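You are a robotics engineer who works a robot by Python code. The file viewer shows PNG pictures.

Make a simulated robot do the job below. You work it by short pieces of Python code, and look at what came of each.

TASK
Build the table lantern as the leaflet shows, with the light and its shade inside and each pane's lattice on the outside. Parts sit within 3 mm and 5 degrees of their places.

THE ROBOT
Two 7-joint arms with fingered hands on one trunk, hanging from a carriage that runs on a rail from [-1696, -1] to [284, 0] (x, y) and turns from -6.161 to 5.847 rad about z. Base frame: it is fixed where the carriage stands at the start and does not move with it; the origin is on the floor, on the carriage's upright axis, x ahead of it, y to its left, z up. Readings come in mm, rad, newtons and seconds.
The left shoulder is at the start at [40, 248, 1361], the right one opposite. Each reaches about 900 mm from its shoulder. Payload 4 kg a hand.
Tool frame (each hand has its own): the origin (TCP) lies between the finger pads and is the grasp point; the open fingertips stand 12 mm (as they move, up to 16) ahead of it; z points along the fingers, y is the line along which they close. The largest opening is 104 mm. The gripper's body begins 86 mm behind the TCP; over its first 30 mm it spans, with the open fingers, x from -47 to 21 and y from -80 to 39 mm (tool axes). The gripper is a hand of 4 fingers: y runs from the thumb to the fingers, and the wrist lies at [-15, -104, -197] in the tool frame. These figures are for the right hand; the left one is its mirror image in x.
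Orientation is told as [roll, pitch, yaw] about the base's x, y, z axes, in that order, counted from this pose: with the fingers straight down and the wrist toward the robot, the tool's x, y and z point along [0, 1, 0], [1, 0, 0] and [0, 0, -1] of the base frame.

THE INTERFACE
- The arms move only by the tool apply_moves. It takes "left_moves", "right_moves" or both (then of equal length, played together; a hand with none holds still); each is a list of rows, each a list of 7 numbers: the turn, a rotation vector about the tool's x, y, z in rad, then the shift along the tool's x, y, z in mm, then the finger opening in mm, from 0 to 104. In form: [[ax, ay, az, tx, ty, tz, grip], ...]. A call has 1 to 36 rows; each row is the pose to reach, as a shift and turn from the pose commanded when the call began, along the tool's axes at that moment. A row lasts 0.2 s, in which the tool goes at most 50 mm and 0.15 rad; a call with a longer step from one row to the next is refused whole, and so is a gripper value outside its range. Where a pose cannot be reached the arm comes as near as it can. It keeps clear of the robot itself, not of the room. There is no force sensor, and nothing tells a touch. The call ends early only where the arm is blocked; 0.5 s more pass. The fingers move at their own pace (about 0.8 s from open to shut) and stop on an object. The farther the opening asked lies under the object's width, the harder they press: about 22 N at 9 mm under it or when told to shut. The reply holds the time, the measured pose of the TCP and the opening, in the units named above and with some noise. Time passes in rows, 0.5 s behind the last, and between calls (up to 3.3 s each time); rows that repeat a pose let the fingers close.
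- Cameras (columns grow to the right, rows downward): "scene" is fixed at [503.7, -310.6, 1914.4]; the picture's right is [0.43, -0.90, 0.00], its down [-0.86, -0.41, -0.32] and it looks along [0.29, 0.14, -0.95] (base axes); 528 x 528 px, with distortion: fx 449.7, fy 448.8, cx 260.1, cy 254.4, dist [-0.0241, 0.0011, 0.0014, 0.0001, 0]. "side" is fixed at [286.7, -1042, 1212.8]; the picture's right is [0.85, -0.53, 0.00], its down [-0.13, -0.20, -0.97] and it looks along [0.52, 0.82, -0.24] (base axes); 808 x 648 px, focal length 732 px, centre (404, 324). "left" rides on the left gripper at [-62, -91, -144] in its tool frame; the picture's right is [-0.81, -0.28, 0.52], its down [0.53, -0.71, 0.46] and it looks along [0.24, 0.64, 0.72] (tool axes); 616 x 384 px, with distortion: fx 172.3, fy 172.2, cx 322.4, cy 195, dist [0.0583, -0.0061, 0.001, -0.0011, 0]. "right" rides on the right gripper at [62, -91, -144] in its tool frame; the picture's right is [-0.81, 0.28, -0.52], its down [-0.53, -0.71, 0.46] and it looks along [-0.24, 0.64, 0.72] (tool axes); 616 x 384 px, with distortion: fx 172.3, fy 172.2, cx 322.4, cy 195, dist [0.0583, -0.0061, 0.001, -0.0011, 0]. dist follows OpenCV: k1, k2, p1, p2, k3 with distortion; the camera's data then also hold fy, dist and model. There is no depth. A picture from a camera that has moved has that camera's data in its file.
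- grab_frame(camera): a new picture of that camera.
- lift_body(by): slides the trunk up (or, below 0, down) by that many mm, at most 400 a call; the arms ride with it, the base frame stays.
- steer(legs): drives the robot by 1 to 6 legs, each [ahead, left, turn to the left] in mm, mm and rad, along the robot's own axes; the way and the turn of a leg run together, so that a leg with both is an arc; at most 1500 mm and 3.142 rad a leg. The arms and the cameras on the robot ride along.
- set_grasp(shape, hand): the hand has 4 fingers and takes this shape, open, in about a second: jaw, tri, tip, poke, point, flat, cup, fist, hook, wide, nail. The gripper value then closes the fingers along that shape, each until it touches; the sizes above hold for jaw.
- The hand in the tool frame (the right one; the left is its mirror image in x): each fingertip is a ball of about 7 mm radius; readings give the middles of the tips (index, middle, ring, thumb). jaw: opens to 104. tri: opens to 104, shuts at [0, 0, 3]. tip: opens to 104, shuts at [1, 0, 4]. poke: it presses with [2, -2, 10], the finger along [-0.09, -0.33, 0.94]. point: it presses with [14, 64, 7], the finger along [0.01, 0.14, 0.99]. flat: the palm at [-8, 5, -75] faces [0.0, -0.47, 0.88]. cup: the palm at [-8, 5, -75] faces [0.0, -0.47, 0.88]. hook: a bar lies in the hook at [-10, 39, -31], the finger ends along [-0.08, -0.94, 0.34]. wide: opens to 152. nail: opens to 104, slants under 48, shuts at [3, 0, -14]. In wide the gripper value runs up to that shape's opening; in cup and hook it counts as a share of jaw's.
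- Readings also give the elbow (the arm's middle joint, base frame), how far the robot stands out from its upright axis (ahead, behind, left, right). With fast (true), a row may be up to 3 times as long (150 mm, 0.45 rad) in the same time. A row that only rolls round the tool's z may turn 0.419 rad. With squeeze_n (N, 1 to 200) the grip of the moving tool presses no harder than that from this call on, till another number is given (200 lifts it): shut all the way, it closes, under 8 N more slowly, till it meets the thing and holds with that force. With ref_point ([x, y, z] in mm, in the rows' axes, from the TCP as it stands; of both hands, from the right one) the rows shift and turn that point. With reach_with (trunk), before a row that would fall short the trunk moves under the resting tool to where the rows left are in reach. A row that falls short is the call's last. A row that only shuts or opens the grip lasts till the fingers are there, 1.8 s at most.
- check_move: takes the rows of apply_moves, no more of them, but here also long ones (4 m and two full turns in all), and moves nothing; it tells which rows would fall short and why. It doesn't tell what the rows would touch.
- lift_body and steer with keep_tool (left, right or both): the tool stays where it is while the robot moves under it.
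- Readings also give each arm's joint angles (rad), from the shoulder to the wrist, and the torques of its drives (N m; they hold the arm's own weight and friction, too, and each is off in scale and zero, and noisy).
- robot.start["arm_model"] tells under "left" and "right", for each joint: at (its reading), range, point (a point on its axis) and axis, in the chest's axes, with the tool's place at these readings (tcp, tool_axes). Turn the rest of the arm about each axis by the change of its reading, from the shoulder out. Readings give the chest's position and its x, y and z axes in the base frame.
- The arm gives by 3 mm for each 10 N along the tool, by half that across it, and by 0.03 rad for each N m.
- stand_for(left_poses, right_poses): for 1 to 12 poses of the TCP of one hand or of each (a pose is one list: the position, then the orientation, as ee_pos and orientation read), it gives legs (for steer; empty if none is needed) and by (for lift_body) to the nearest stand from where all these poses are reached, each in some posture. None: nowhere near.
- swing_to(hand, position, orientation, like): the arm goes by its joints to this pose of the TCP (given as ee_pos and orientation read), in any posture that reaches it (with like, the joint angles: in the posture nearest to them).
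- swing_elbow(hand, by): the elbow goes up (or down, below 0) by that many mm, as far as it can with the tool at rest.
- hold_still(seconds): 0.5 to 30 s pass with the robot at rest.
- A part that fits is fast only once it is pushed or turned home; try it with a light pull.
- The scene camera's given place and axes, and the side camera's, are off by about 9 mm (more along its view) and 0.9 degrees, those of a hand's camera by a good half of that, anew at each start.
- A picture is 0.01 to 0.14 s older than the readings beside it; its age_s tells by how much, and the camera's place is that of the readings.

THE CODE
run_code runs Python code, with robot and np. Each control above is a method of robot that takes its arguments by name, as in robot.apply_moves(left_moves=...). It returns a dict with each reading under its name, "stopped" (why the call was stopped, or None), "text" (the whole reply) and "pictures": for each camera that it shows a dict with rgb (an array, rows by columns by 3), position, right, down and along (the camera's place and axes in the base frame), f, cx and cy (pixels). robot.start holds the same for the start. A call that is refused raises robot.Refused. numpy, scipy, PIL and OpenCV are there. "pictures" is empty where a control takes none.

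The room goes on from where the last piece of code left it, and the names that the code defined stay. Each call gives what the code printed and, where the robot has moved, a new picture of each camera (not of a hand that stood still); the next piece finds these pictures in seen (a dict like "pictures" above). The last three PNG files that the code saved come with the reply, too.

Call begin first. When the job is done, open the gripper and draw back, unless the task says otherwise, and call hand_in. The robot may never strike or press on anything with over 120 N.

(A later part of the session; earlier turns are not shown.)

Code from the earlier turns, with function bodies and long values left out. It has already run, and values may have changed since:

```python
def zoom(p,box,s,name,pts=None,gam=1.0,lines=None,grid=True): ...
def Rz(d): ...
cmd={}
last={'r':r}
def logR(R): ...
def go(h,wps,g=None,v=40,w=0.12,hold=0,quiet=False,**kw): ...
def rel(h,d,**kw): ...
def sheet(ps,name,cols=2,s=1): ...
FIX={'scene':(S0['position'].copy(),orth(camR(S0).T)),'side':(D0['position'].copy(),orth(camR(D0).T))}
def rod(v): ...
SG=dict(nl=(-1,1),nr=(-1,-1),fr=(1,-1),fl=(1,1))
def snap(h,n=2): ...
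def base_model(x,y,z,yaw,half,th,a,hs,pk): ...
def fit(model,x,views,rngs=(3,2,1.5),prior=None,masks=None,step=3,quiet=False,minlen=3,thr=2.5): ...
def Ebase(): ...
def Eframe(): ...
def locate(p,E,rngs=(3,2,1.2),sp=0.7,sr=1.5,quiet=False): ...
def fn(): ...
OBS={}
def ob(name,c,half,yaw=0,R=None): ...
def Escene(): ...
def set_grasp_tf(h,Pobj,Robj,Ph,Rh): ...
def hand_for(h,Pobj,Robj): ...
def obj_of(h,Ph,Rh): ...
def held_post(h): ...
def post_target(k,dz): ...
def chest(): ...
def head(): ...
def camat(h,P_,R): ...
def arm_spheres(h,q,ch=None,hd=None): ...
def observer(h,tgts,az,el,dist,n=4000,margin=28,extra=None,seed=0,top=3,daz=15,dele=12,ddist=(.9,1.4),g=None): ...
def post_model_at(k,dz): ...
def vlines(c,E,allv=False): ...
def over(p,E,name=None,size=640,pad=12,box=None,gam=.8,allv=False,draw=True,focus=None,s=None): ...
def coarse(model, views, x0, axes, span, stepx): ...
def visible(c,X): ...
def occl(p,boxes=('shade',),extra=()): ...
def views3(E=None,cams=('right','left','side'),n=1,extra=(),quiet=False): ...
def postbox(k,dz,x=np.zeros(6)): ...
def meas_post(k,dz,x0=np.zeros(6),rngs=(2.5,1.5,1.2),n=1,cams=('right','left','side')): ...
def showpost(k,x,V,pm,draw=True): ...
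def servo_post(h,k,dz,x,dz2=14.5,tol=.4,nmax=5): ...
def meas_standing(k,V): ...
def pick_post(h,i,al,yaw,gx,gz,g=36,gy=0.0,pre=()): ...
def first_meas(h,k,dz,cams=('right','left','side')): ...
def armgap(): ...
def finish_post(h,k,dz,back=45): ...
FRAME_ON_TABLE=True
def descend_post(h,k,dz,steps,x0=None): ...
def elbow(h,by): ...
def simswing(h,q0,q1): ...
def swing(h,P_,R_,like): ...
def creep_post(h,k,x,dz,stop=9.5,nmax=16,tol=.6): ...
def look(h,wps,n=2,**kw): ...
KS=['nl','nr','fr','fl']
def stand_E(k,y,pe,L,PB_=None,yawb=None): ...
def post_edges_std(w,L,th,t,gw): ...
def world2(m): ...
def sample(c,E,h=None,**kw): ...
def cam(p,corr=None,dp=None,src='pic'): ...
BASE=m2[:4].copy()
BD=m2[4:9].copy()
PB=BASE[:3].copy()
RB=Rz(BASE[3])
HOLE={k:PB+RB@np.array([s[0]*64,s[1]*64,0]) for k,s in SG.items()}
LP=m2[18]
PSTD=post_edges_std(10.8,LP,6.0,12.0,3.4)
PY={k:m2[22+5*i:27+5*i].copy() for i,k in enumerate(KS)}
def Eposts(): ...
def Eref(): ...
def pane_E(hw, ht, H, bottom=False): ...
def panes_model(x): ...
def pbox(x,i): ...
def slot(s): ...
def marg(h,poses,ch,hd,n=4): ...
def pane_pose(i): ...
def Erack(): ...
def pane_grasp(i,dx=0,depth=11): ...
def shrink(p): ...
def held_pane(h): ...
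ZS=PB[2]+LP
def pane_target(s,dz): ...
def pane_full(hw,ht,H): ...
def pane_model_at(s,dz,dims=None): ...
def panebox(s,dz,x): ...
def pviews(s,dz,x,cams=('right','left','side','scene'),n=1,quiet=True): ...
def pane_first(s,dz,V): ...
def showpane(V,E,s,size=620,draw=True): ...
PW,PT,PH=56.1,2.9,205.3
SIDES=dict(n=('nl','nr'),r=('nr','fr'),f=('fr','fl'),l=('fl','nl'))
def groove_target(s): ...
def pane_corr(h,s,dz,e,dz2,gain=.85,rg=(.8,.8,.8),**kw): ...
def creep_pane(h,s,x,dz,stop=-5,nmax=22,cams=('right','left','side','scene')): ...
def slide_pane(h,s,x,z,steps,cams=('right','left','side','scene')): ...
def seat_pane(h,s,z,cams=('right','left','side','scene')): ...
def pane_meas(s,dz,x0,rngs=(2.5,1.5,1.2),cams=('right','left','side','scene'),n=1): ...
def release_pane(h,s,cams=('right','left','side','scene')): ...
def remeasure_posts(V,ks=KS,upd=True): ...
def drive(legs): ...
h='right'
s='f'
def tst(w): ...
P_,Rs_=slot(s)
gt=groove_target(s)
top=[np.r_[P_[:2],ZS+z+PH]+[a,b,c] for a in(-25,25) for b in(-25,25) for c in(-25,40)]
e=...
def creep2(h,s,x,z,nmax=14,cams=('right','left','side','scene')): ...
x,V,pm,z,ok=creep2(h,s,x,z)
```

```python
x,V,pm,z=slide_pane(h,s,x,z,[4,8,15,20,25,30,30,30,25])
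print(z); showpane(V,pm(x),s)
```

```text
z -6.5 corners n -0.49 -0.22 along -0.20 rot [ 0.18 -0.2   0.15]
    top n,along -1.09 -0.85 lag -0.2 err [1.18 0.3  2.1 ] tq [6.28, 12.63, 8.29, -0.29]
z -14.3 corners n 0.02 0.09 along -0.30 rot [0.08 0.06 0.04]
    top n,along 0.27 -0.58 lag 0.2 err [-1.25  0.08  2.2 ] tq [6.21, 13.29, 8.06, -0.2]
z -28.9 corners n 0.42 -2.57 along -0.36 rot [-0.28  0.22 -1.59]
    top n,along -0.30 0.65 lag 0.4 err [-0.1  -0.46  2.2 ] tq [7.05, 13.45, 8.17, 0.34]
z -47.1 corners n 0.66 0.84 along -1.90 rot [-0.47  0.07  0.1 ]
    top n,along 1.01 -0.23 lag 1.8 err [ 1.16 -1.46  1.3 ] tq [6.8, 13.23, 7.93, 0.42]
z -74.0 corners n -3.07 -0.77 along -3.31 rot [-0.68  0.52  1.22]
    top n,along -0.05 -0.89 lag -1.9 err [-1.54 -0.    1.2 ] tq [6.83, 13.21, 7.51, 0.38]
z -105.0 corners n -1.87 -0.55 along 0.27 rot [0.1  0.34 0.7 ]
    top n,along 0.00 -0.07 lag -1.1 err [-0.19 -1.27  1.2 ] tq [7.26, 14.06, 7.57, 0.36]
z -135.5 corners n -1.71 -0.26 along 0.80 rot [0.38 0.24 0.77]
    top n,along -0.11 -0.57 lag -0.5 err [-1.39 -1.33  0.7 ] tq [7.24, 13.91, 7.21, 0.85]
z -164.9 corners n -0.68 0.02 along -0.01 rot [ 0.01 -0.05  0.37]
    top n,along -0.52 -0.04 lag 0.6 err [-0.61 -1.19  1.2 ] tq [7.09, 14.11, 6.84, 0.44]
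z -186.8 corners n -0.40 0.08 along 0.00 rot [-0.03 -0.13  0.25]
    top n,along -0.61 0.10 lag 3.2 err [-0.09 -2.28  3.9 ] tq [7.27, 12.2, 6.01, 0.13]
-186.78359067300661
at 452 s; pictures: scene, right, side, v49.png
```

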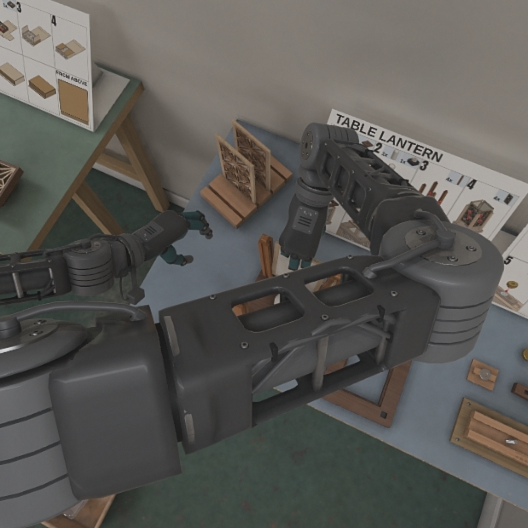

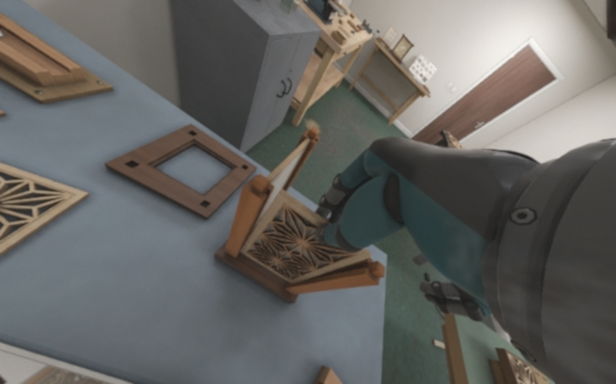

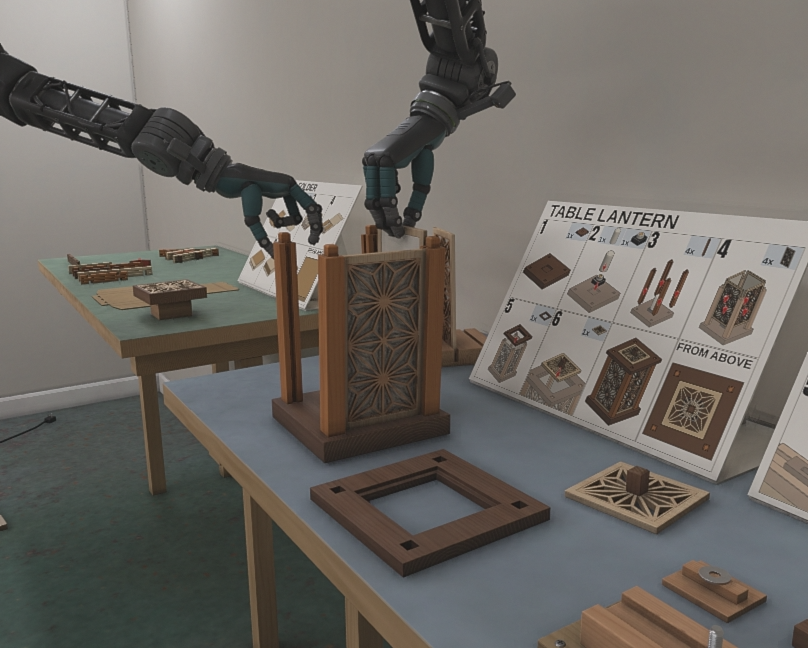

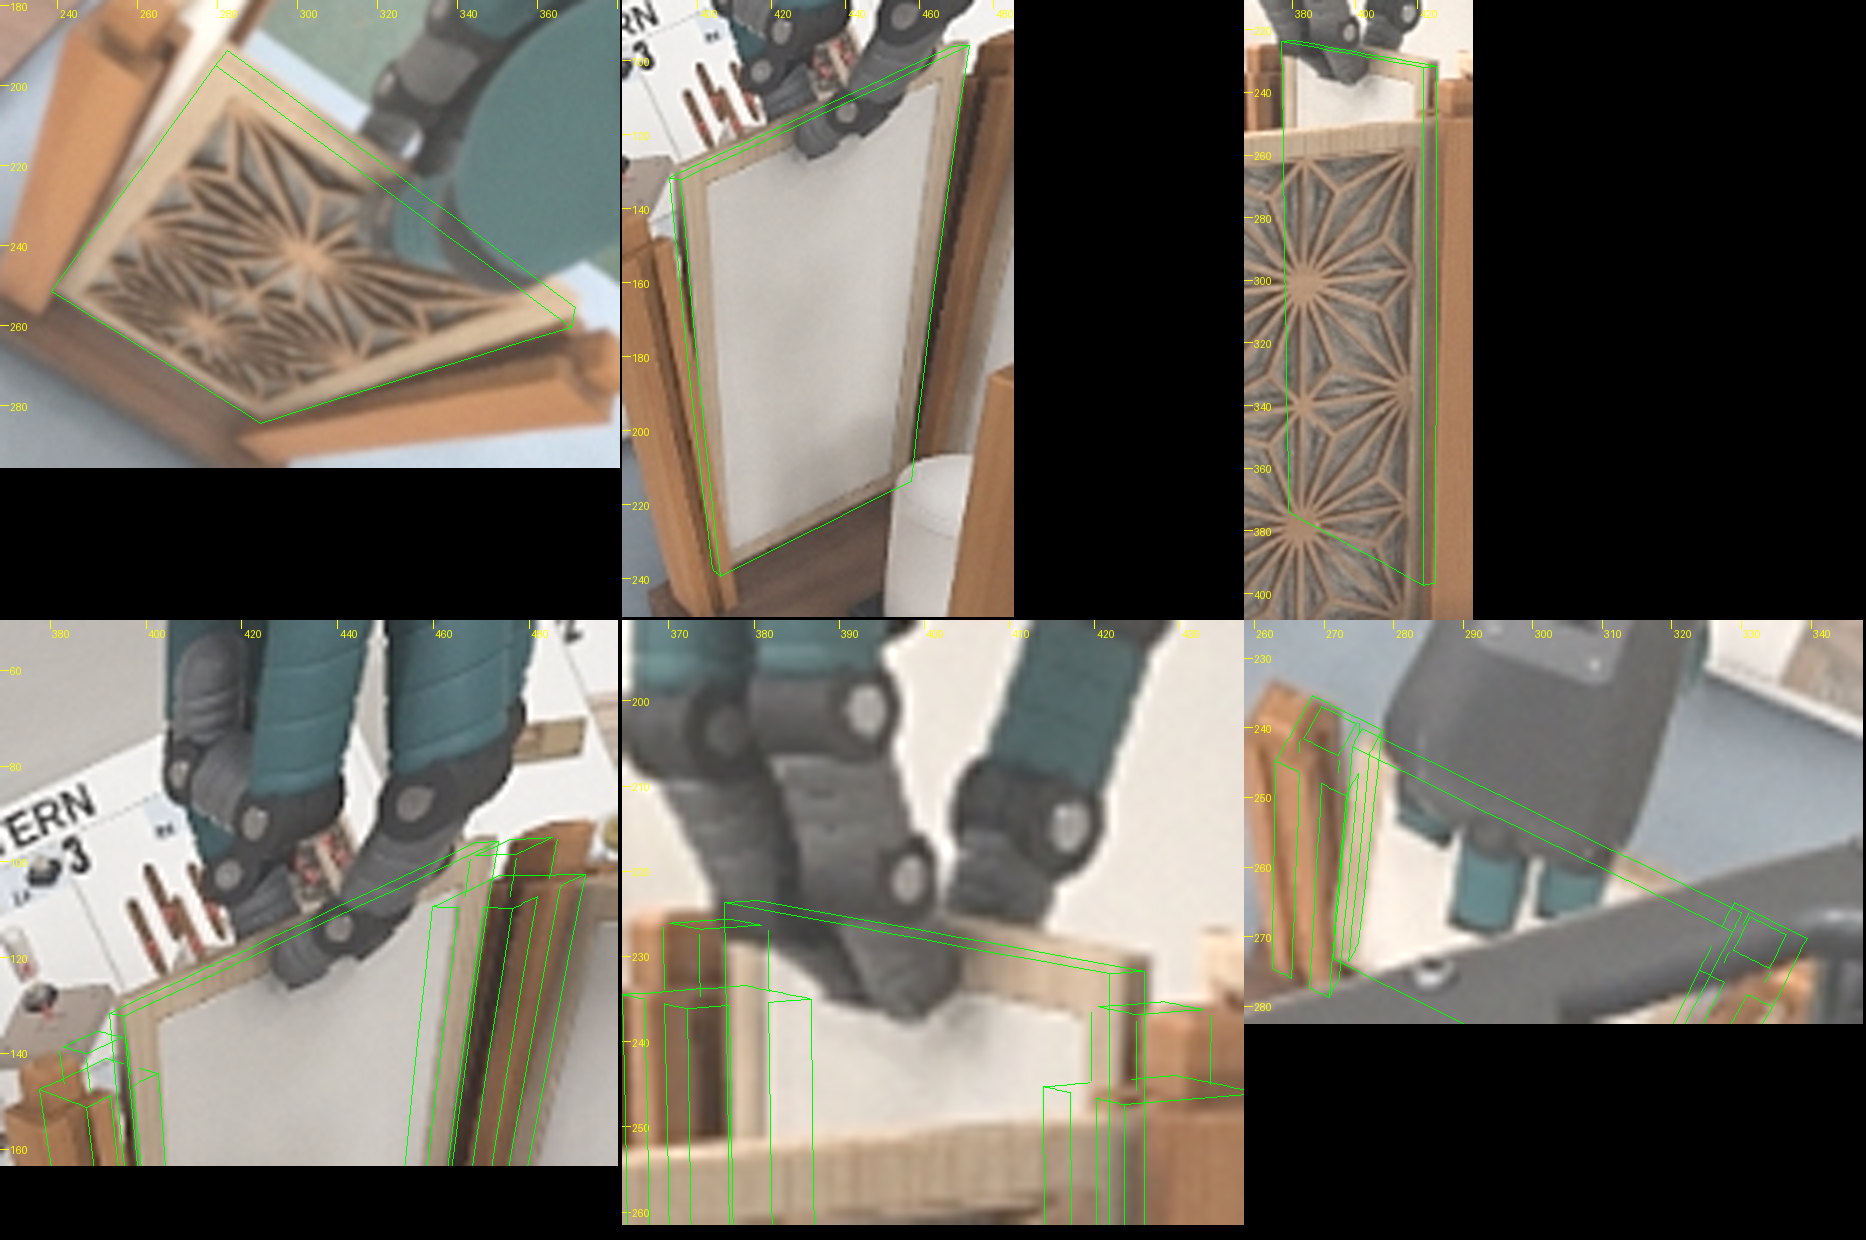

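```python
pl=snap('left',3); pr_=snap('right',3); ps_=snap('side',3)
a=zoom(pl,(370,90,510,290),6,None,gam=.75) if False else None
from PIL import Image
def crop(p,box,s,gam=.75):
    im=(np.clip((p['rgbf'] if 'rgbf' in p else p['rgb']).astype(float)/ (255 if (p['rgbf'] if 'rgbf' in p else p['rgb']).max()>2 else 1),0,1)**gam*255).astype(np.uint8)
    return Image.fromarray(im).crop(box).resize((int((box[2]-box[0])*s),int((box[3]-box[1])*s)),Image.BICUBIC)
ims=[crop(pl,(365,85,515,275),6),crop(pr_,(205,160,395,310),6)]
W=sum(i.width for i in ims); H=max(i.height for i in ims); S_=Image.new('RGB',(W,H)); o=0
for i in ims: S_.paste(i,(o,0)); o+=i.width
S_.save(fn())
crop(ps_,(260,215,470,470),4.5).save(fn())
```

```text
at 452 s; pictures: v51.png
```

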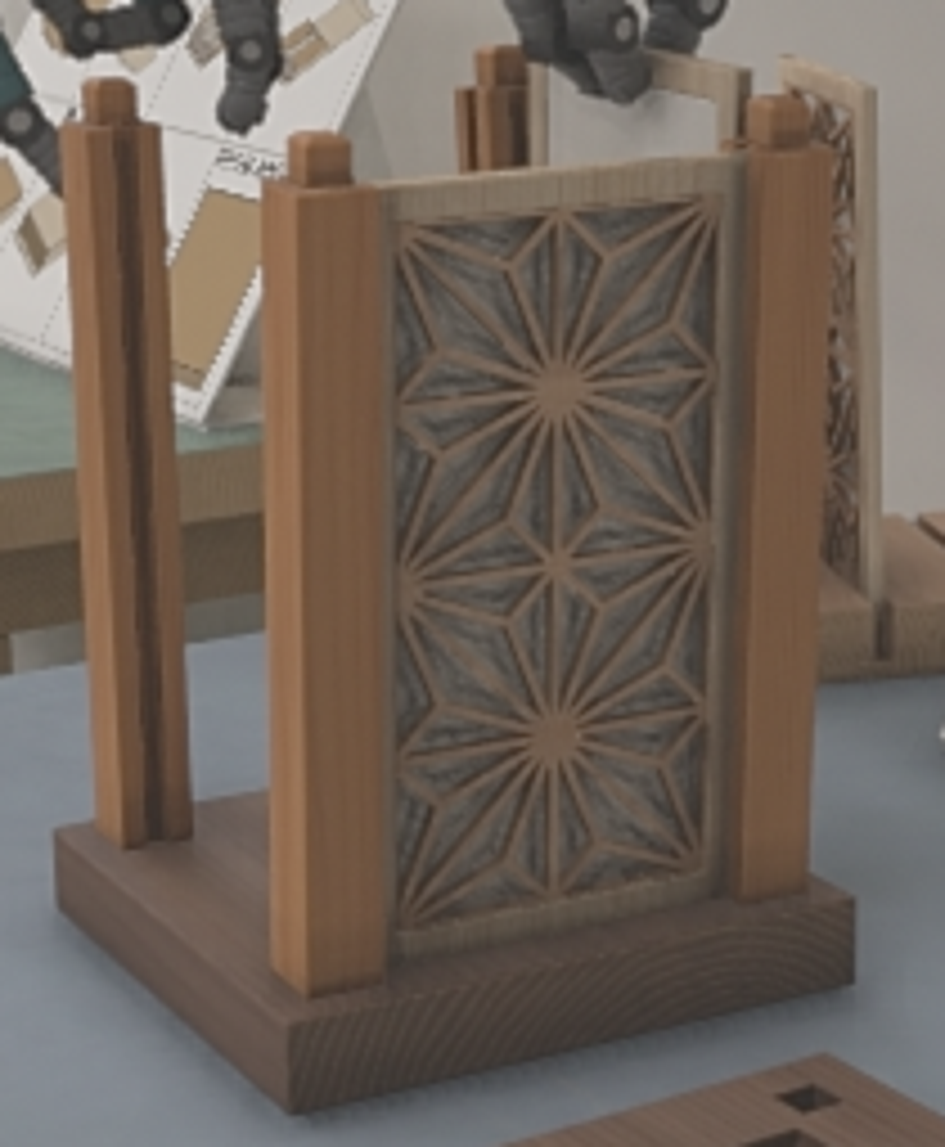

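```python
zoom(pl,(365,85,515,275),5,fn(),gam=.7)
zoom(pr_,(205,160,395,310),5,fn(),gam=.7)
Vx=pviews(s,z,x)
for k in KS:
    best=None
    W=[]
    for p in Vx:
        q=dict(p); q['obox']=[(c,R,np.maximum(hf-.5,.5)) for j,(c,R,hf) in OBS.items() if (j=='shade' or j.startswith(('P_','W_'))) and j!='P_'+k]+[panebox(s,z,x)]; W.append(q)
    m=lambda y:stand_E(k,y,PSTD,LP)
    y=coarse(m,W,PY[k],(2,3),(3,1.5),(.3,.3))
    y=fit(m,y,W,rngs=(2.5,1.5,1.2),prior=np.array([.3,.3,1,1,2]),quiet=True); R=rod(np.radians(y[2:])); print(k,y,'top offset',(np.r_[y[:2],0]+R@[0,0,LP+6])[:2])
```

```text
nl [ 0.1  -0.25 -0.13  0.07 -0.37] top offset [0.34 0.23]
nr [ 0.33  0.12  3.02 -0.15 -0.41] top offset [ -0.26 -11.11]
fr [ 0.59  0.25  3.35 -0.14  0.09] top offset [  0.08 -12.22]
fl [-1.19  0.61 -3.34  0.43 -2.64] top offset [ 0.69 12.99]
at 452 s; pictures: v52.png, v53.png
```

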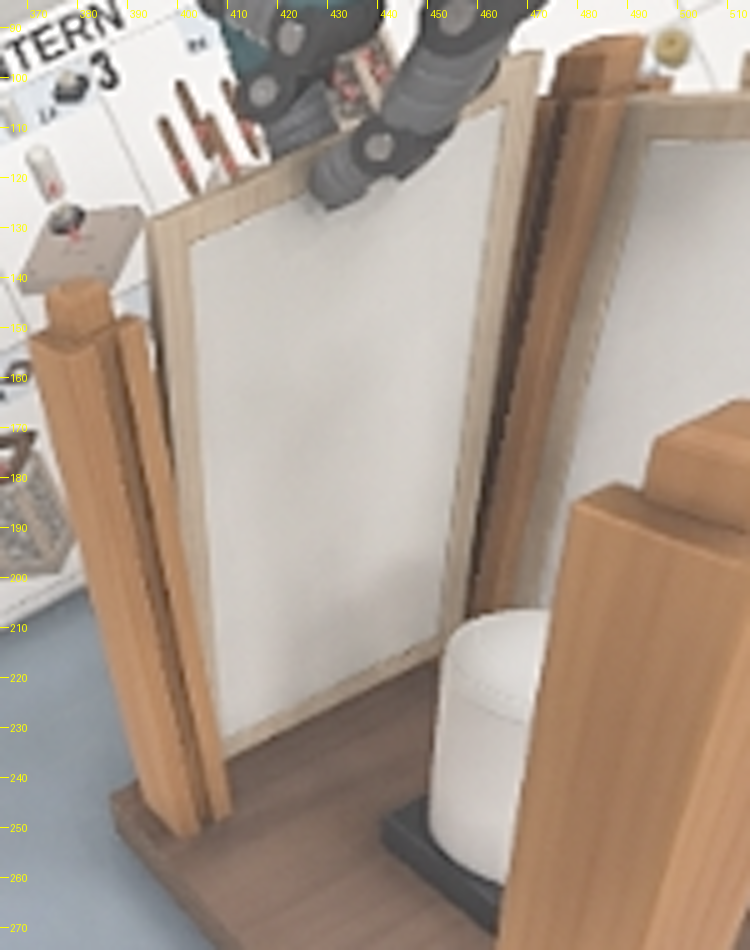

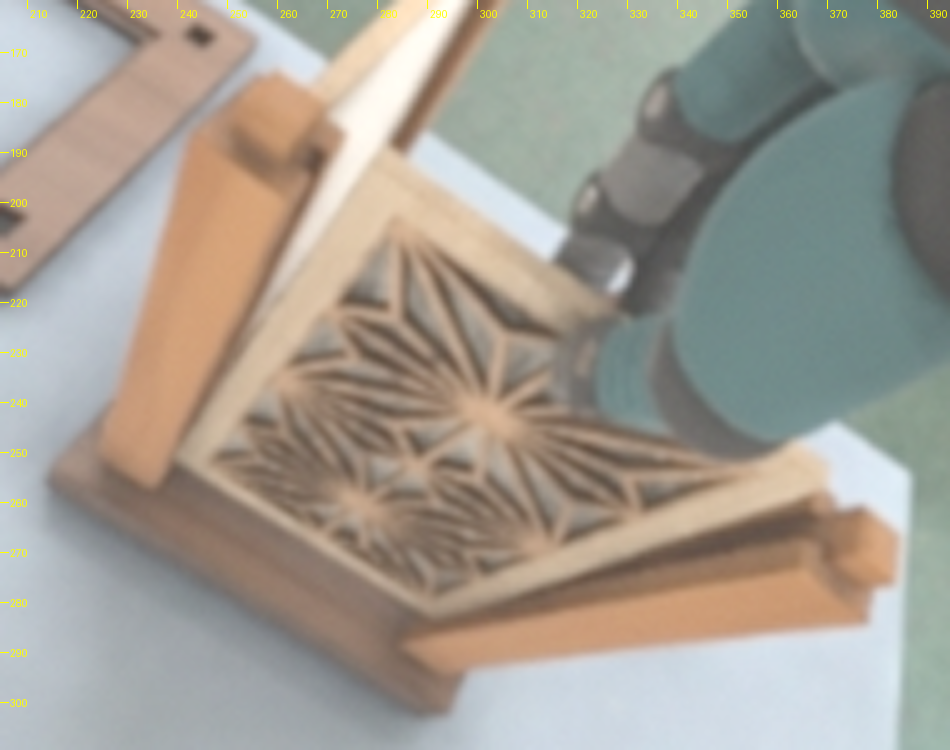

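```python
def posts_now(V,s,z,x,ks=KS,wide=False,Y=None):
    out={}
    for k in ks:
        W=[]
        for p in V:
            q=dict(p); q['obox']=[(c,R,np.maximum(hf-.5,.5)) for j,(c,R,hf) in OBS.items() if (j=='shade' or j.startswith(('P_','W_'))) and j!='P_'+k]+([panebox(s,z,x)] if s else []); W.append(q)
        m=lambda y:stand_E(k,y,PSTD,LP); y=(Y or PY)[k]
        if wide: y=coarse(m,W,PY[k],(2,3),(3.3,1.5),(.3,.3))
        y=fit(m,y,W,rngs=(2.5,1.5,1.2),prior=np.array([.2,.2,1,1,1.5]),quiet=True); R=rod(np.radians(y[2:])); out[k]=y
        print('   ',k,'top',(np.r_[y[:2],0]+R@[0,0,LP+6])[:2],'yaw %.1f'%y[4],end=';')
    print(); return out
def pmeas(s,dz,x0,rngs=(3,2,1.2),cams=('right','left','side','scene'),n=1,pr=(1.5,1.5,5,1,1,1.)):
    V=pviews(s,dz,x0,cams,n); pm=pane_model_at(s,dz)
    x=fit(pm,x0,V,rngs=rngs,quiet=True,prior=np.array(pr)); e=x-groove_target(s)
    print('z %.1f'%(dz+x[2]),'corners n %.2f %.2f'%(e[0]-54*np.radians(e[5]),e[0]+54*np.radians(e[5])),'along %.2f'%e[1],'rot',e[3:],'top n,a %.2f %.2f'%(e[0]+PH*np.radians(e[4]),e[1]-PH*np.radians(e[3])),last['r'][HH+'_opening']); return x,e,V,pm
HH='right'
x=gt+[-1.3,.5,0,.2,.2,.8]
x,e,V,pm=pmeas(s,z,x); z+=x[2]; x[2]=0
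for st in(6,12,20):
    rel(h,[0,0,st],v=3,hold=1,quiet=True); z+=st
    x,e,V,pm=pmeas(s,z,x); z+=x[2]; x[2]=0
    Y=posts_now(V,s,z,x,wide=True)
zoom(V[1],(365,45,515,275),4,fn(),gam=.7)
```

```text
z -186.7 corners n -0.82 0.54 along 0.50 rot [-0.57 -0.07  0.72] top n,a -0.38 2.53 2.2
z -184.4 corners n -0.98 1.37 along -2.86 rot [-1.06  0.16  1.25] top n,a 0.76 0.93 2.1
    nl top [-0.6  2.1] yaw -0.3;    nr top [-1.   -9.74] yaw -0.4;    fr top [ -0.87 -11.04] yaw 0.4;    fl top [-0.75 13.71] yaw -3.2;
z -169.7 corners n -0.73 -1.06 along -4.46 rot [-1.43  0.15 -0.17] top n,a -0.35 0.67 0.7
    nl top [ -3.58 -14.31] yaw -4.6;    nr top [ 3.37 -6.19] yaw -0.6;    fr top [ 5.52 -6.52] yaw 1.0;    fl top [4.47 7.86] yaw 0.7;
z -150.9 corners n -0.81 -1.24 along -3.96 rot [-1.85  0.07 -0.23] top n,a -0.77 2.68 0.5
    nl top [ 4.42 -0.84] yaw -0.4;    nr top [ 3.3  -4.51] yaw -0.9;    fr top [ 4.4  -3.53] yaw 1.9;    fl top [4.92 6.39] yaw 0.6;
at 456 s; pictures: scene, right, side, v54.png
```

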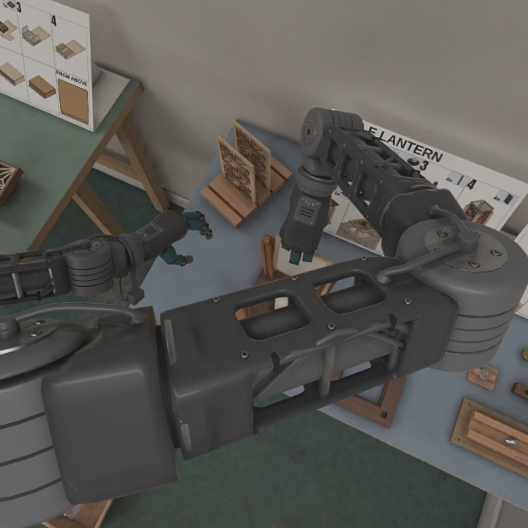

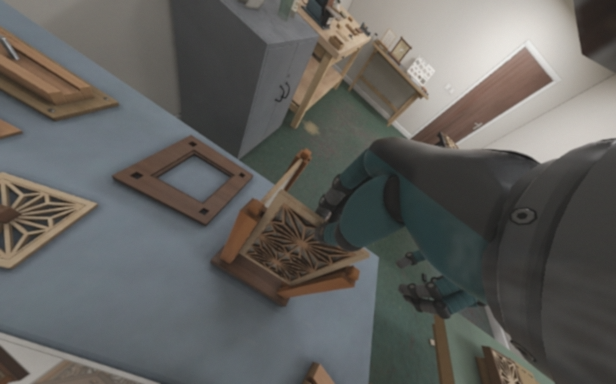

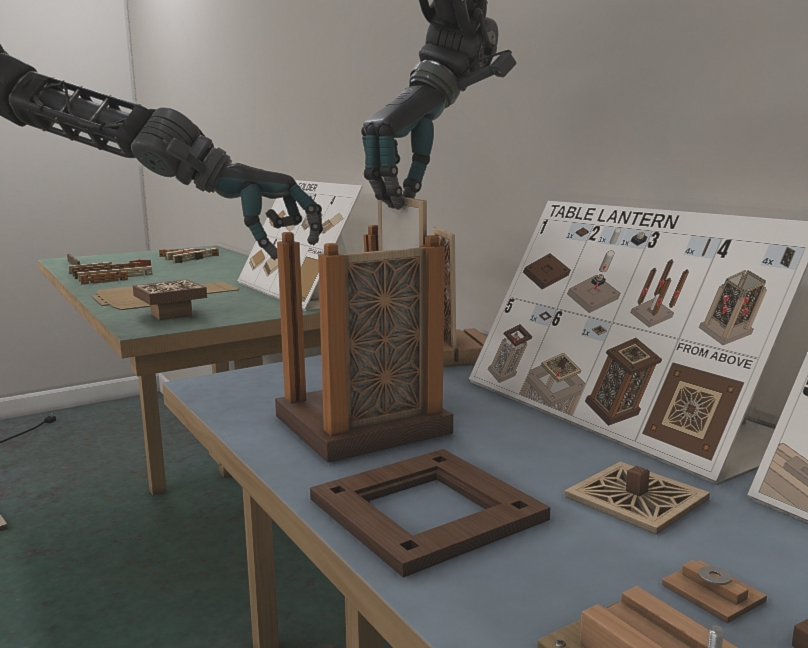

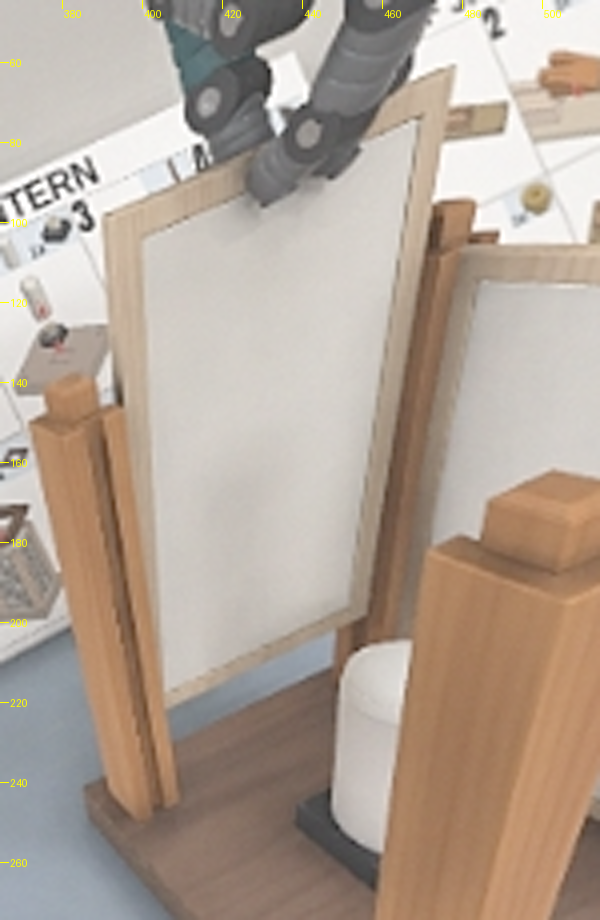

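```python
def setbase(b):
    global BASE,PB,RB,HOLE
    BASE=np.array(b,float); PB=BASE[:3].copy(); RB=Rz(BASE[3])
    for k in KS:
        HOLE[k]=PB+RB@np.array([SG[k][0]*64,SG[k][1]*64,0]); ob('P_'+k,HOLE[k]+[0,0,109.5],(11,11,109.5),R=RB)
    ob('base',PB-[0,0,13.5],(85,85,13.5),R=RB); ob('shade',PB+[0,0,50],(21,21,50),R=RB)
    for s_ in 'nrfl':
        if 'W_'+s_ in OBS: a,b_=slot(s_); ob('W_'+s_,a+[0,0,PH/2],(3,54,PH/2),R=b_)
BASE0=BASE.copy()
def fixpose(p,T):
    p['dp']=np.r_[T[0]-p['pic'][0],logR(T[1]@p['pic'][1].T)*1000]; p['true']=T
TL=Vx[1]['true']
Vb=[shrink(occl(snap(c,3))) for c in('left','side','scene')]; fixpose(Vb[0],TL)
for p in Vb: p['obox']=[(c,R,hf+4) for c,R,hf in p['obox']]
mb=lambda y:base_model(y[0],y[1],BASE0[2],y[2],*BD)[:12]+stand_E('nl',np.zeros(5),PSTD,LP,np.array([y[0],y[1],BASE0[2]]),y[2])
for p in Vb: p['obox']=[b for b in p['obox'] if np.linalg.norm(b[0][:2]-HOLE['nl'][:2])>5]
y=coarse(mb,Vb,[BASE0[0]+4,BASE0[1],BASE0[3]],(0,1,2),(4,4,2),(1,1,.5)); print(y)
y=fit(mb,y,Vb,rngs=(2.5,1.5,1.2)); print(y-BASE0[[0,1,3]])
sheet([over(p,mb(y),size=620) for p in Vb],fn(),cols=3)
```

```text
[ 711.18 -270.71   -2.99]
fit [ 711.35 -269.53   -2.58] sd [0.02 0.04 0.02] n [359, 405, 0] med 0.22
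[ 5.17  0.18 -0.08]
at 456 s; pictures: v55.png
```

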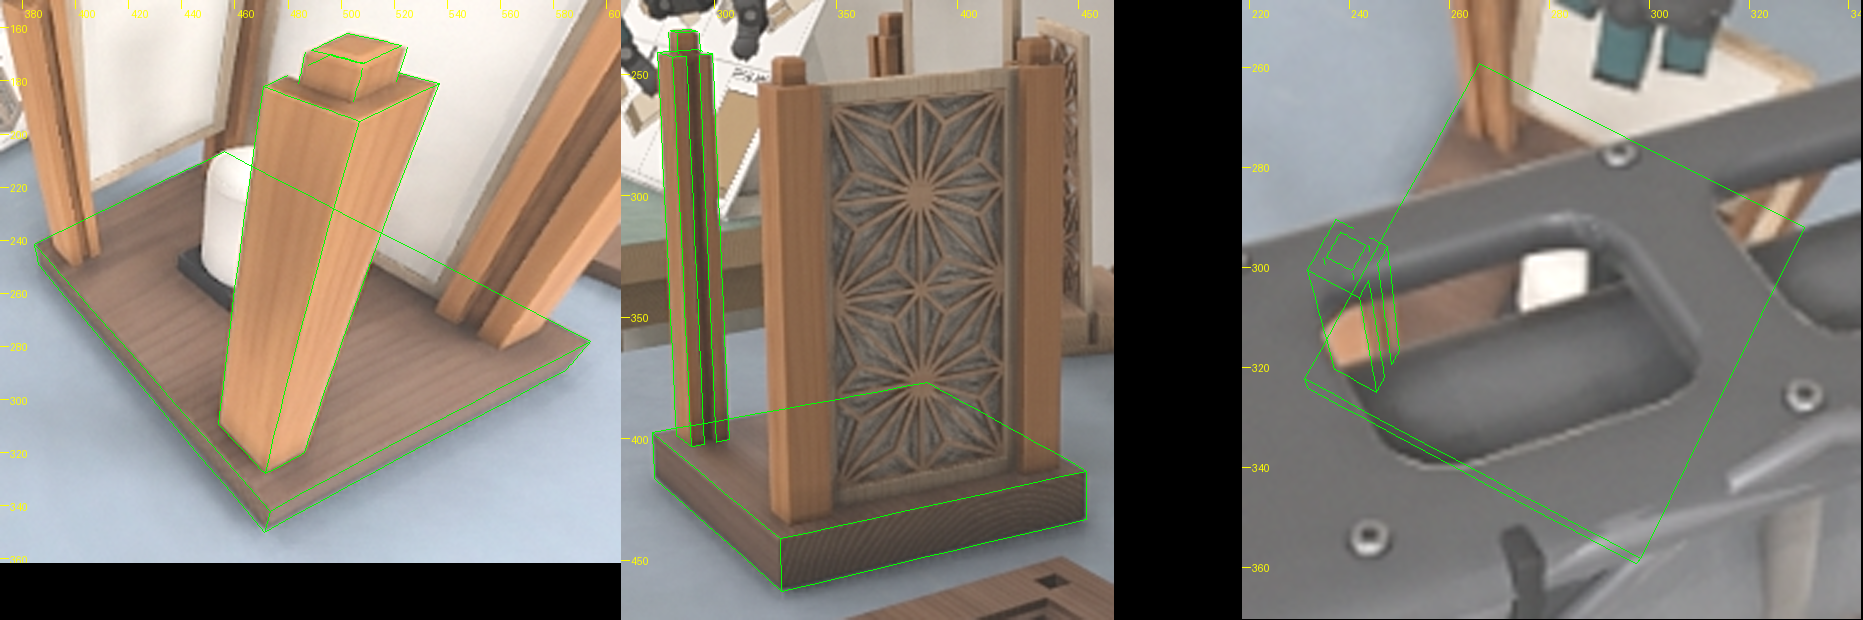

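```python
setbase([y[0],y[1],BASE0[2],y[2]]); PYold={k:v.copy() for k,v in PY.items()}
for k in KS: PY[k]=np.zeros(5)
LOCK={'left':TL}; GOODP=['nl']
def Eref(): return Ebase()[:12]+sum([stand_E(k,PY[k],PSTD,LP) for k in GOODP],[])+(Eframe() if FRAME_ON_TABLE else [])
def pviews(s,dz,x,cams=('right','left','side','scene'),n=1,quiet=True):
    V=[]
    for h in cams:
        p=shrink(occl(snap(h,n))); keep=list(p['obox']); p['obox']=keep+[panebox(s,dz,x)]
        if h in LOCK: fixpose(p,LOCK[h])
        elif h not in FIX: locate(p,Eref(),quiet=quiet)
        p['obox']=[(c,R,hf+1.8) for c,R,hf in keep]; V.append(p)
    return V
P_,Rs_=slot(s); gt=groove_target(s)
x=np.array([4,-4,0,-1.8,0,0.]); x,e,V,pm=pmeas(s,z,x); z+=x[2]; x[2]=0
Y=posts_now(V,s,z,x,wide=True)
sheet([over(p,pm(x)+sum([stand_E(k,Y[k],PSTD,LP) for k in('fl','fr')],[]),size=700) for p in V[:3]],fn(),cols=3)
```

```text
z -151.0 corners n 0.76 1.77 along -3.40 rot [-1.25  0.83  0.54] top n,a 4.24 1.09 0.5
    nl top [0. 0.] yaw 0.0;    nr top [-0.33 -1.29] yaw -0.7;    fr top [-0.01 -3.61] yaw -1.0;    fl top [-3.28  8.81] yaw -1.5;
at 456 s; pictures: none, as the robot has not moved
```

```python
for st,dn,da in((15,-1.5,1.0),(25,-1,.5),(30,0,0),(30,0,0)):
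    rel(h,Rs_@[dn,da,st],v=5,hold=1,quiet=True); z+=st; x[:2]+=[dn,da]
    x,e,V,pm=pmeas(s,z,x,rngs=(4,2.5,1.5)); z+=x[2]; x[2]=0
    Y=posts_now(V,s,z,x,ks=['fr','fl'],wide=True)
sheet([over(p,pm(x)+sum([stand_E(k,Y[k],PSTD,LP) for k in('fl','fr')],[]),size=600) for p in V[:3]],fn(),cols=3)
```

```text
z -135.9 corners n 0.33 1.17 along -3.40 rot [-1.48  0.87  0.45] top n,a 3.87 1.91 0.5
    fr top [-0.05 -4.02] yaw -1.5;    fl top [-2.61  8.83] yaw -0.2;
z -111.1 corners n -0.27 0.12 along -4.51 rot [-2.01  0.78  0.21] top n,a 2.71 2.70 0.5
    fr top [-0.   -2.97] yaw -1.5;    fl top [-0.43  8.34] yaw -0.9;
z -81.5 corners n 0.31 0.55 along -5.50 rot [-2.16  0.73  0.13] top n,a 3.03 2.23 0.5
    fr top [ 0.23 -1.42] yaw -1.3;    fl top [-0.91  7.86] yaw -0.8;
z -51.1 corners n 0.14 -0.00 along -5.24 rot [-2.15  0.8  -0.08] top n,a 2.92 2.48 0.5
    fr top [-0.2  -0.61] yaw -0.5;    fl top [-0.49  5.53] yaw -0.6;
at 462 s; pictures: scene, right, side, v57.png
```

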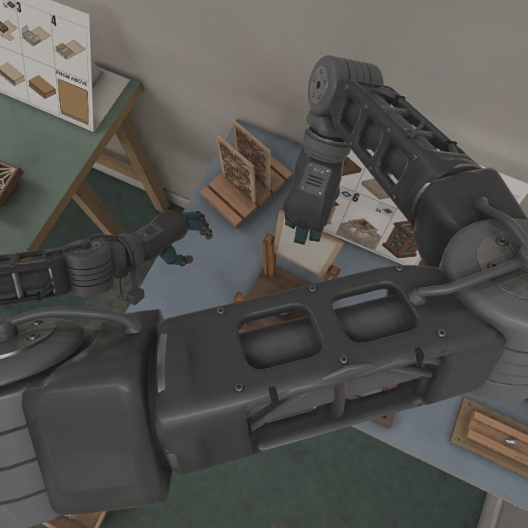

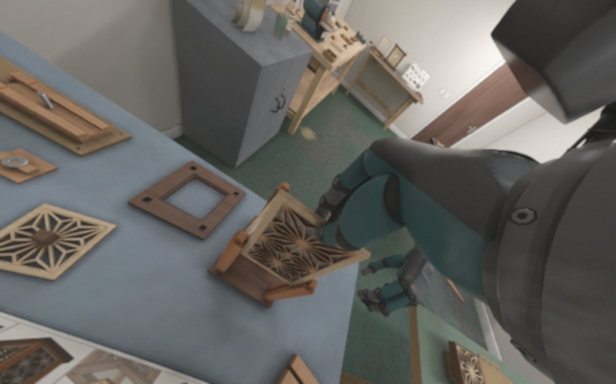

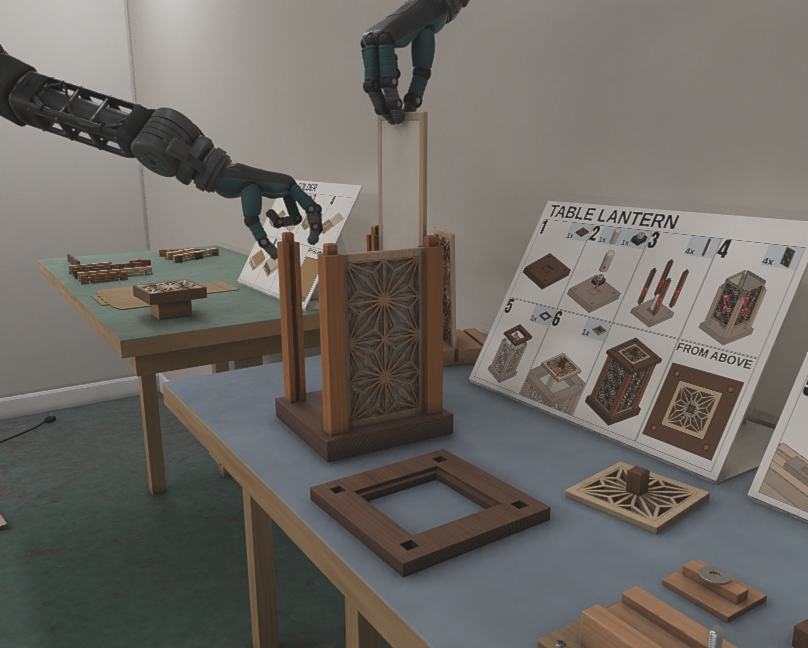

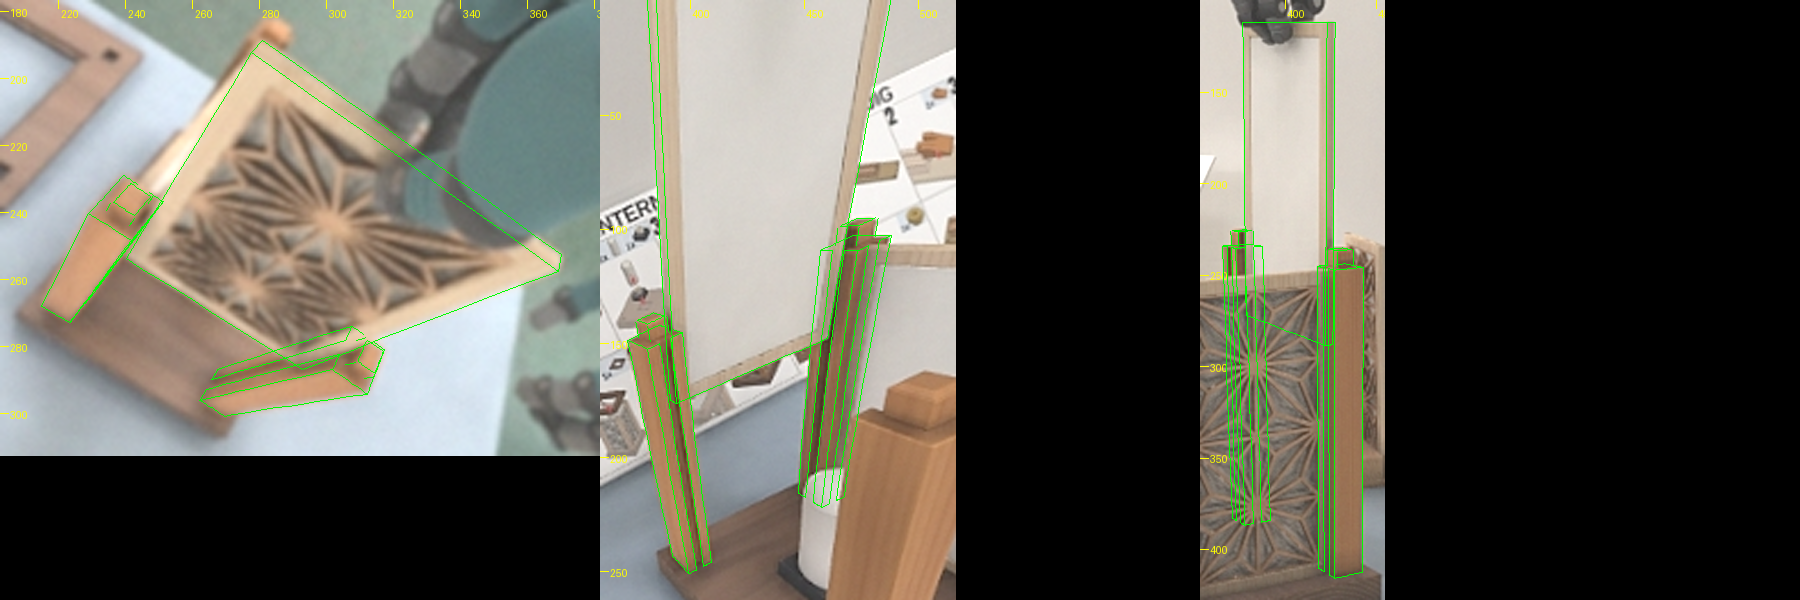

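```python
def toward(h,s,z,x,goal,gain=.8,rg=(.8,.8,.7),dz=0,**kw):
    ee=x-goal; ee[2]=0; P_,Rs_=slot(s)
    y=np.r_[Rs_@(ee[:3]*[gain,gain,0]),Rs_@(ee[3:]*np.array(rg))]; Pc,Rc=cmd[h]; dR=rod(-np.radians(y[3:])); Po=np.r_[P_[:2],ZS+z]+Rs_@x[:3]
    kw.setdefault('v',2.5); kw.setdefault('w',.012); kw.setdefault('hold',2)
    go(h,[(Po+dR@(Pc-Po)-y[:3]+[0,0,dz],dR@Rc)],quiet=True,**kw)
    return x-ee*np.r_[gain,gain,0,rg]
g1=gt+[0,-3.6,0,0,0,0]
for i in range(3):
    x=toward(h,s,z,x,g1,gain=.7,rg=(.7,.7,.6))
    x,e,V,pm=pmeas(s,z,x,rngs=(4,2.5,1.5)); z+=x[2]; x[2]=0
    Y=posts_now(V,s,z,x,ks=['fr','fl'],wide=True)
sheet([over(p,pm(x)+sum([stand_E(k,Y[k],PSTD,LP) for k in('fl','fr')],[]),size=600) for p in V[:3]],fn(),cols=3)
```

```text
z -51.0 corners n 0.31 0.11 along -3.00 rot [-0.74 -0.01 -0.11] top n,a 0.16 -0.36 0.7
    fr top [ 0.07 -1.51] yaw -0.5;    fl top [-0.26  2.32] yaw -0.3;
z -50.7 corners n -0.34 -0.54 along 0.34 rot [ 0.72  0.11 -0.11] top n,a -0.03 -2.25 0.0
    fr top [ 0.17 -0.42] yaw -0.2;    fl top [-0.03 -0.31] yaw -0.5;
z -50.5 corners n -0.20 -1.25 along -2.11 rot [ 0.5   0.05 -0.55] top n,a -0.55 -3.89 0.1
    fr top [ 0.08 -0.47] yaw -0.5;    fl top [0.78 1.5 ] yaw -1.0;
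at 465 s; pictures: scene, right, side, v58.png
```

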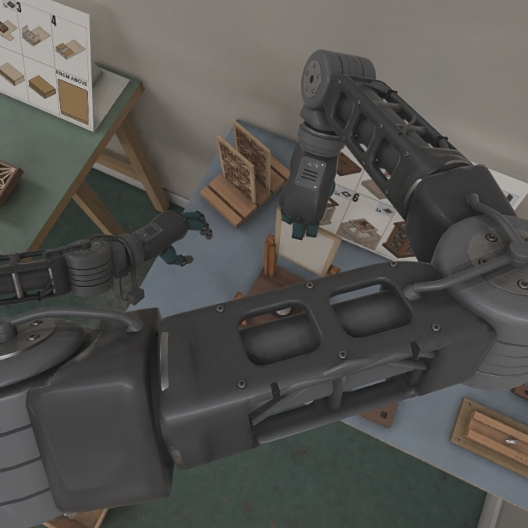

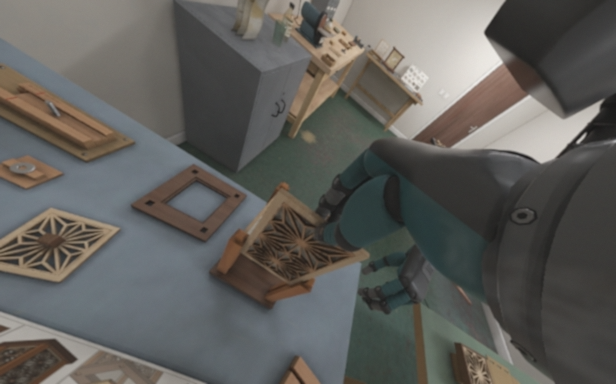

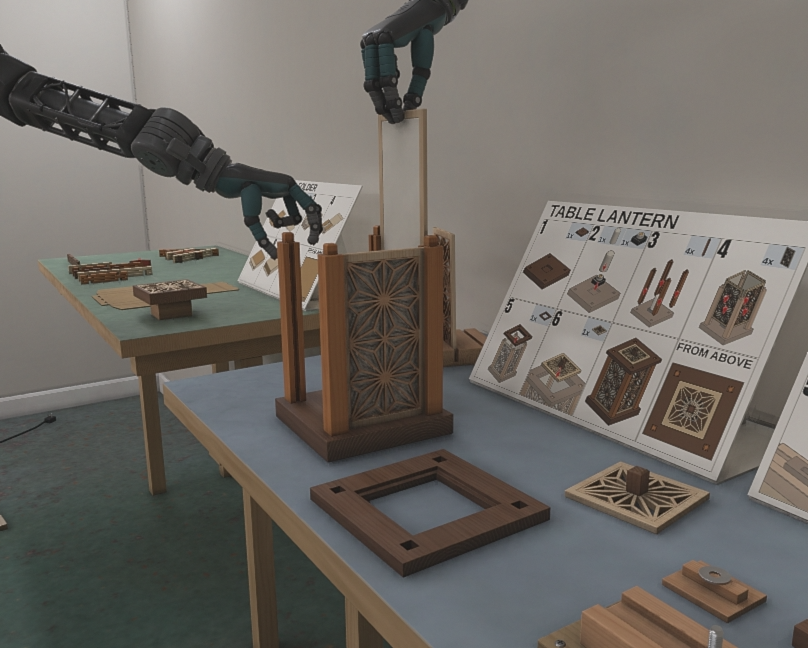

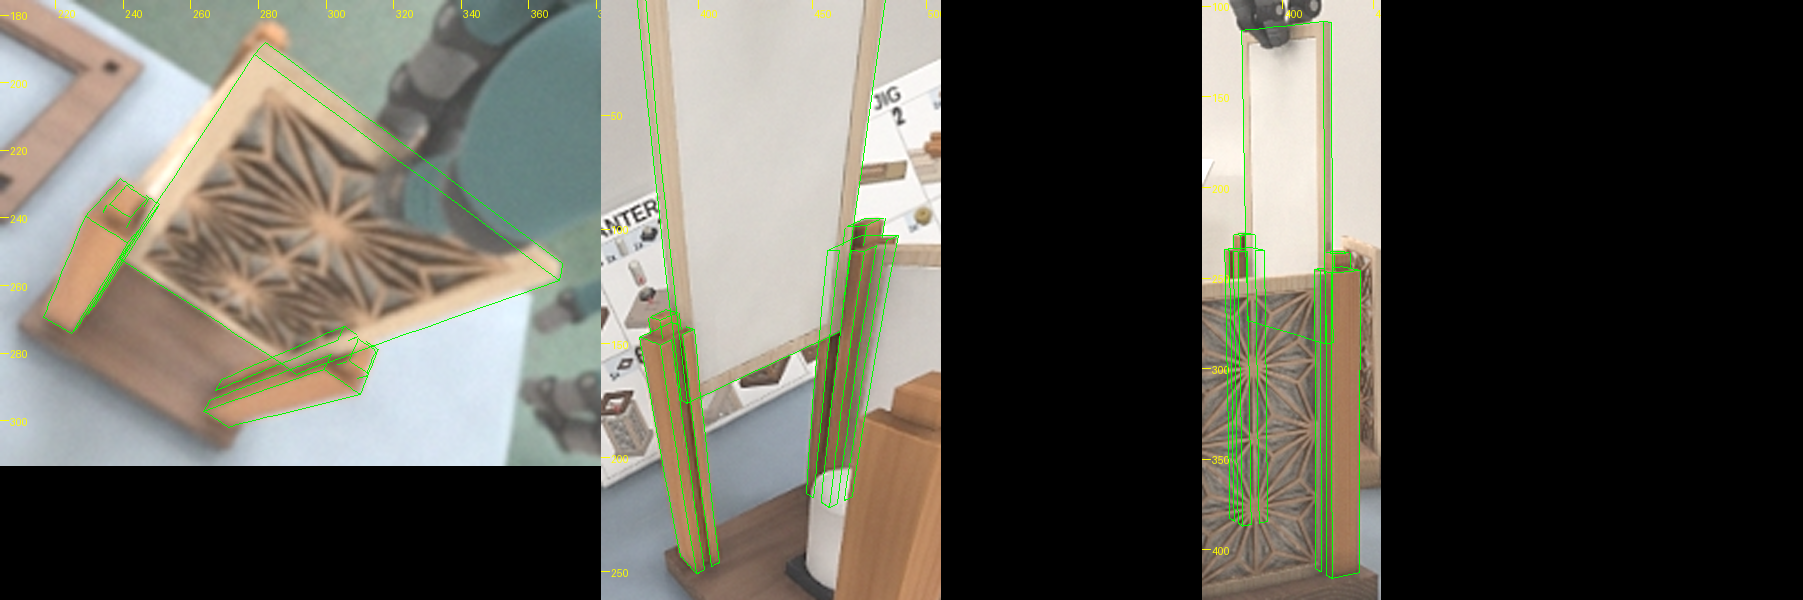

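```python
def slide2(h,s,x,z,zend=-200,nmax=30,cams=('right','left','side','scene'),stp=12):
    gt=groove_target(s)*[1,1,0,0,0,0]; ks=list(SIDES[s]); Y=None
    for i in range(nmax):
        e=x-gt; n=abs(e[0])+54*abs(np.radians(e[5])); a=abs(e[1]); tilt=np.abs(e[3:5]).max()
        if z<=zend+1: break
        good=a<1.3 and n<1.5 and tilt<.8
        st=min(stp,z-zend) if good else 0
        x=toward(h,s,z,x,gt,gain=.5 if good else .65,rg=(.35*(abs(e[3])>.2),.4*(abs(e[4])>.2),.5*(abs(e[5])>.3)),dz=-st,v=4,hold=1); z-=st
        x,e,V,pm=pmeas(s,z,x,rngs=(3.5,2,1.3),cams=cams,pr=(1,1,5,.7,.7,.7)); lag=x[2]; z+=x[2]; x[2]=0
        Y=posts_now(V,s,z,x,ks=ks,Y=Y); tp=[(np.r_[Y[k][:2],0]+rod(np.radians(Y[k][2:]))@[0,0,LP])[:2] for k in ks]
        spread=(tp[0]-tp[1])@slot(s)[1][:2,1]
        if lag>2.5 or spread>3.2: print('STOP lag %.1f spread %.1f'%(lag,spread)); break
    return x,V,pm,z,Y
x,V,pm,z,Y=slide2(h,s,x,z,zend=-125,nmax=14)
sheet([over(p,pane_model_at(s,z)(x)+sum([stand_E(k,Y[k],PSTD,LP) for k in('fl','fr')],[]),size=600,draw=(i!=1)) for i,p in enumerate(V[:3])],fn(),cols=3)
```

```text
z -50.3 corners n -0.36 -0.65 along -1.37 rot [ 0.23  0.16 -0.15] top n,a 0.06 -2.20 0.1
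    fr top [-0.03 -0.41] yaw -0.2;    fl top [-0.06  0.24] yaw -0.4;
z -50.6 corners n -0.61 1.56 along 0.19 rot [0.35 0.22 1.15] top n,a 1.25 -1.07 0.3
    fr top [-0.01 -0.64] yaw -0.8;    fl top [-2.31 -0.3 ] yaw -0.3;
z -49.8 corners n 0.81 -2.63 along -2.14 rot [-0.26  0.31 -1.82] top n,a 0.20 -1.21 2.3
    fr top [-1.48  0.18] yaw -1.1;    fl top [-0.36  1.78] yaw -0.6;
z -50.2 corners n -1.78 1.34 along 0.31 rot [0.12 0.14 1.65] top n,a 0.27 -0.11 2.2
    fr top [-0.29  2.74] yaw -0.1;    fl top [-1.69 -0.32] yaw 0.3;
z -50.8 corners n -1.86 1.71 along 0.94 rot [0.36 0.11 1.9 ] top n,a 0.30 -0.36 2.7
    fr top [-0.6   1.59] yaw -1.2;    fl top [-2.16  0.  ] yaw 0.8;
z -51.3 corners n 0.29 -0.57 along 0.49 rot [ 0.08  0.23 -0.46] top n,a 0.70 0.19 2.0
    fr top [-0.55 -0.63] yaw -2.0;    fl top [-0.13 -0.56] yaw -0.8;
z -62.9 corners n 0.29 -0.63 along -0.49 rot [-0.12  0.25 -0.48] top n,a 0.74 -0.05 2.0
    fr top [-0.44 -0.55] yaw -1.9;    fl top [-0.11 -0.5 ] yaw -0.6;
z -74.7 corners n -0.14 -0.08 along 0.48 rot [-0.1   0.04  0.03] top n,a 0.02 0.84 2.0
    fr top [-0.02 -0.18] yaw -0.5;    fl top [-0.27 -0.49] yaw -0.2;
z -87.0 corners n -0.69 -0.15 along 0.76 rot [0.44 0.25 0.29] top n,a 0.46 -0.82 2.0
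    fr top [ 0.04 -0.45] yaw -1.0;    fl top [-0.25 -0.36] yaw -0.5;
z -99.9 corners n -0.77 -0.19 along 1.19 rot [0.72 0.22 0.31] top n,a 0.32 -1.38 2.0
    fr top [-0.01 -0.46] yaw -1.1;    fl top [-0.2  -0.06] yaw -0.5;
z -111.1 corners n -1.14 0.19 along 1.47 rot [0.48 0.16 0.71] top n,a 0.11 -0.27 2.2
    fr top [ 1.37 -0.49] yaw -1.9;    fl top [-1.03 -0.44] yaw -0.3;
z -111.2 corners n -1.23 -0.10 along 1.41 rot [ 0.64 -0.01  0.6 ] top n,a -0.69 -0.88 2.2
    fr top [ 1.12 -0.63] yaw -1.7;    fl top [-0.34 -0.22] yaw -0.1;
z -111.4 corners n -0.30 0.13 along 1.34 rot [0.44 0.14 0.23] top n,a 0.43 -0.22 2.2
    fr top [ 0.21 -0.44] yaw -1.3;    fl top [-0.79 -0.34] yaw -0.6;
z -111.8 corners n -0.65 0.29 along 0.09 rot [0.39 0.32 0.5 ] top n,a 0.98 -1.30 2.2
    fr top [ 0.05 -0.86] yaw -1.9;    fl top [-1.3   0.33] yaw -1.0;
at 477 s; pictures: scene, right, side, v59.png
```

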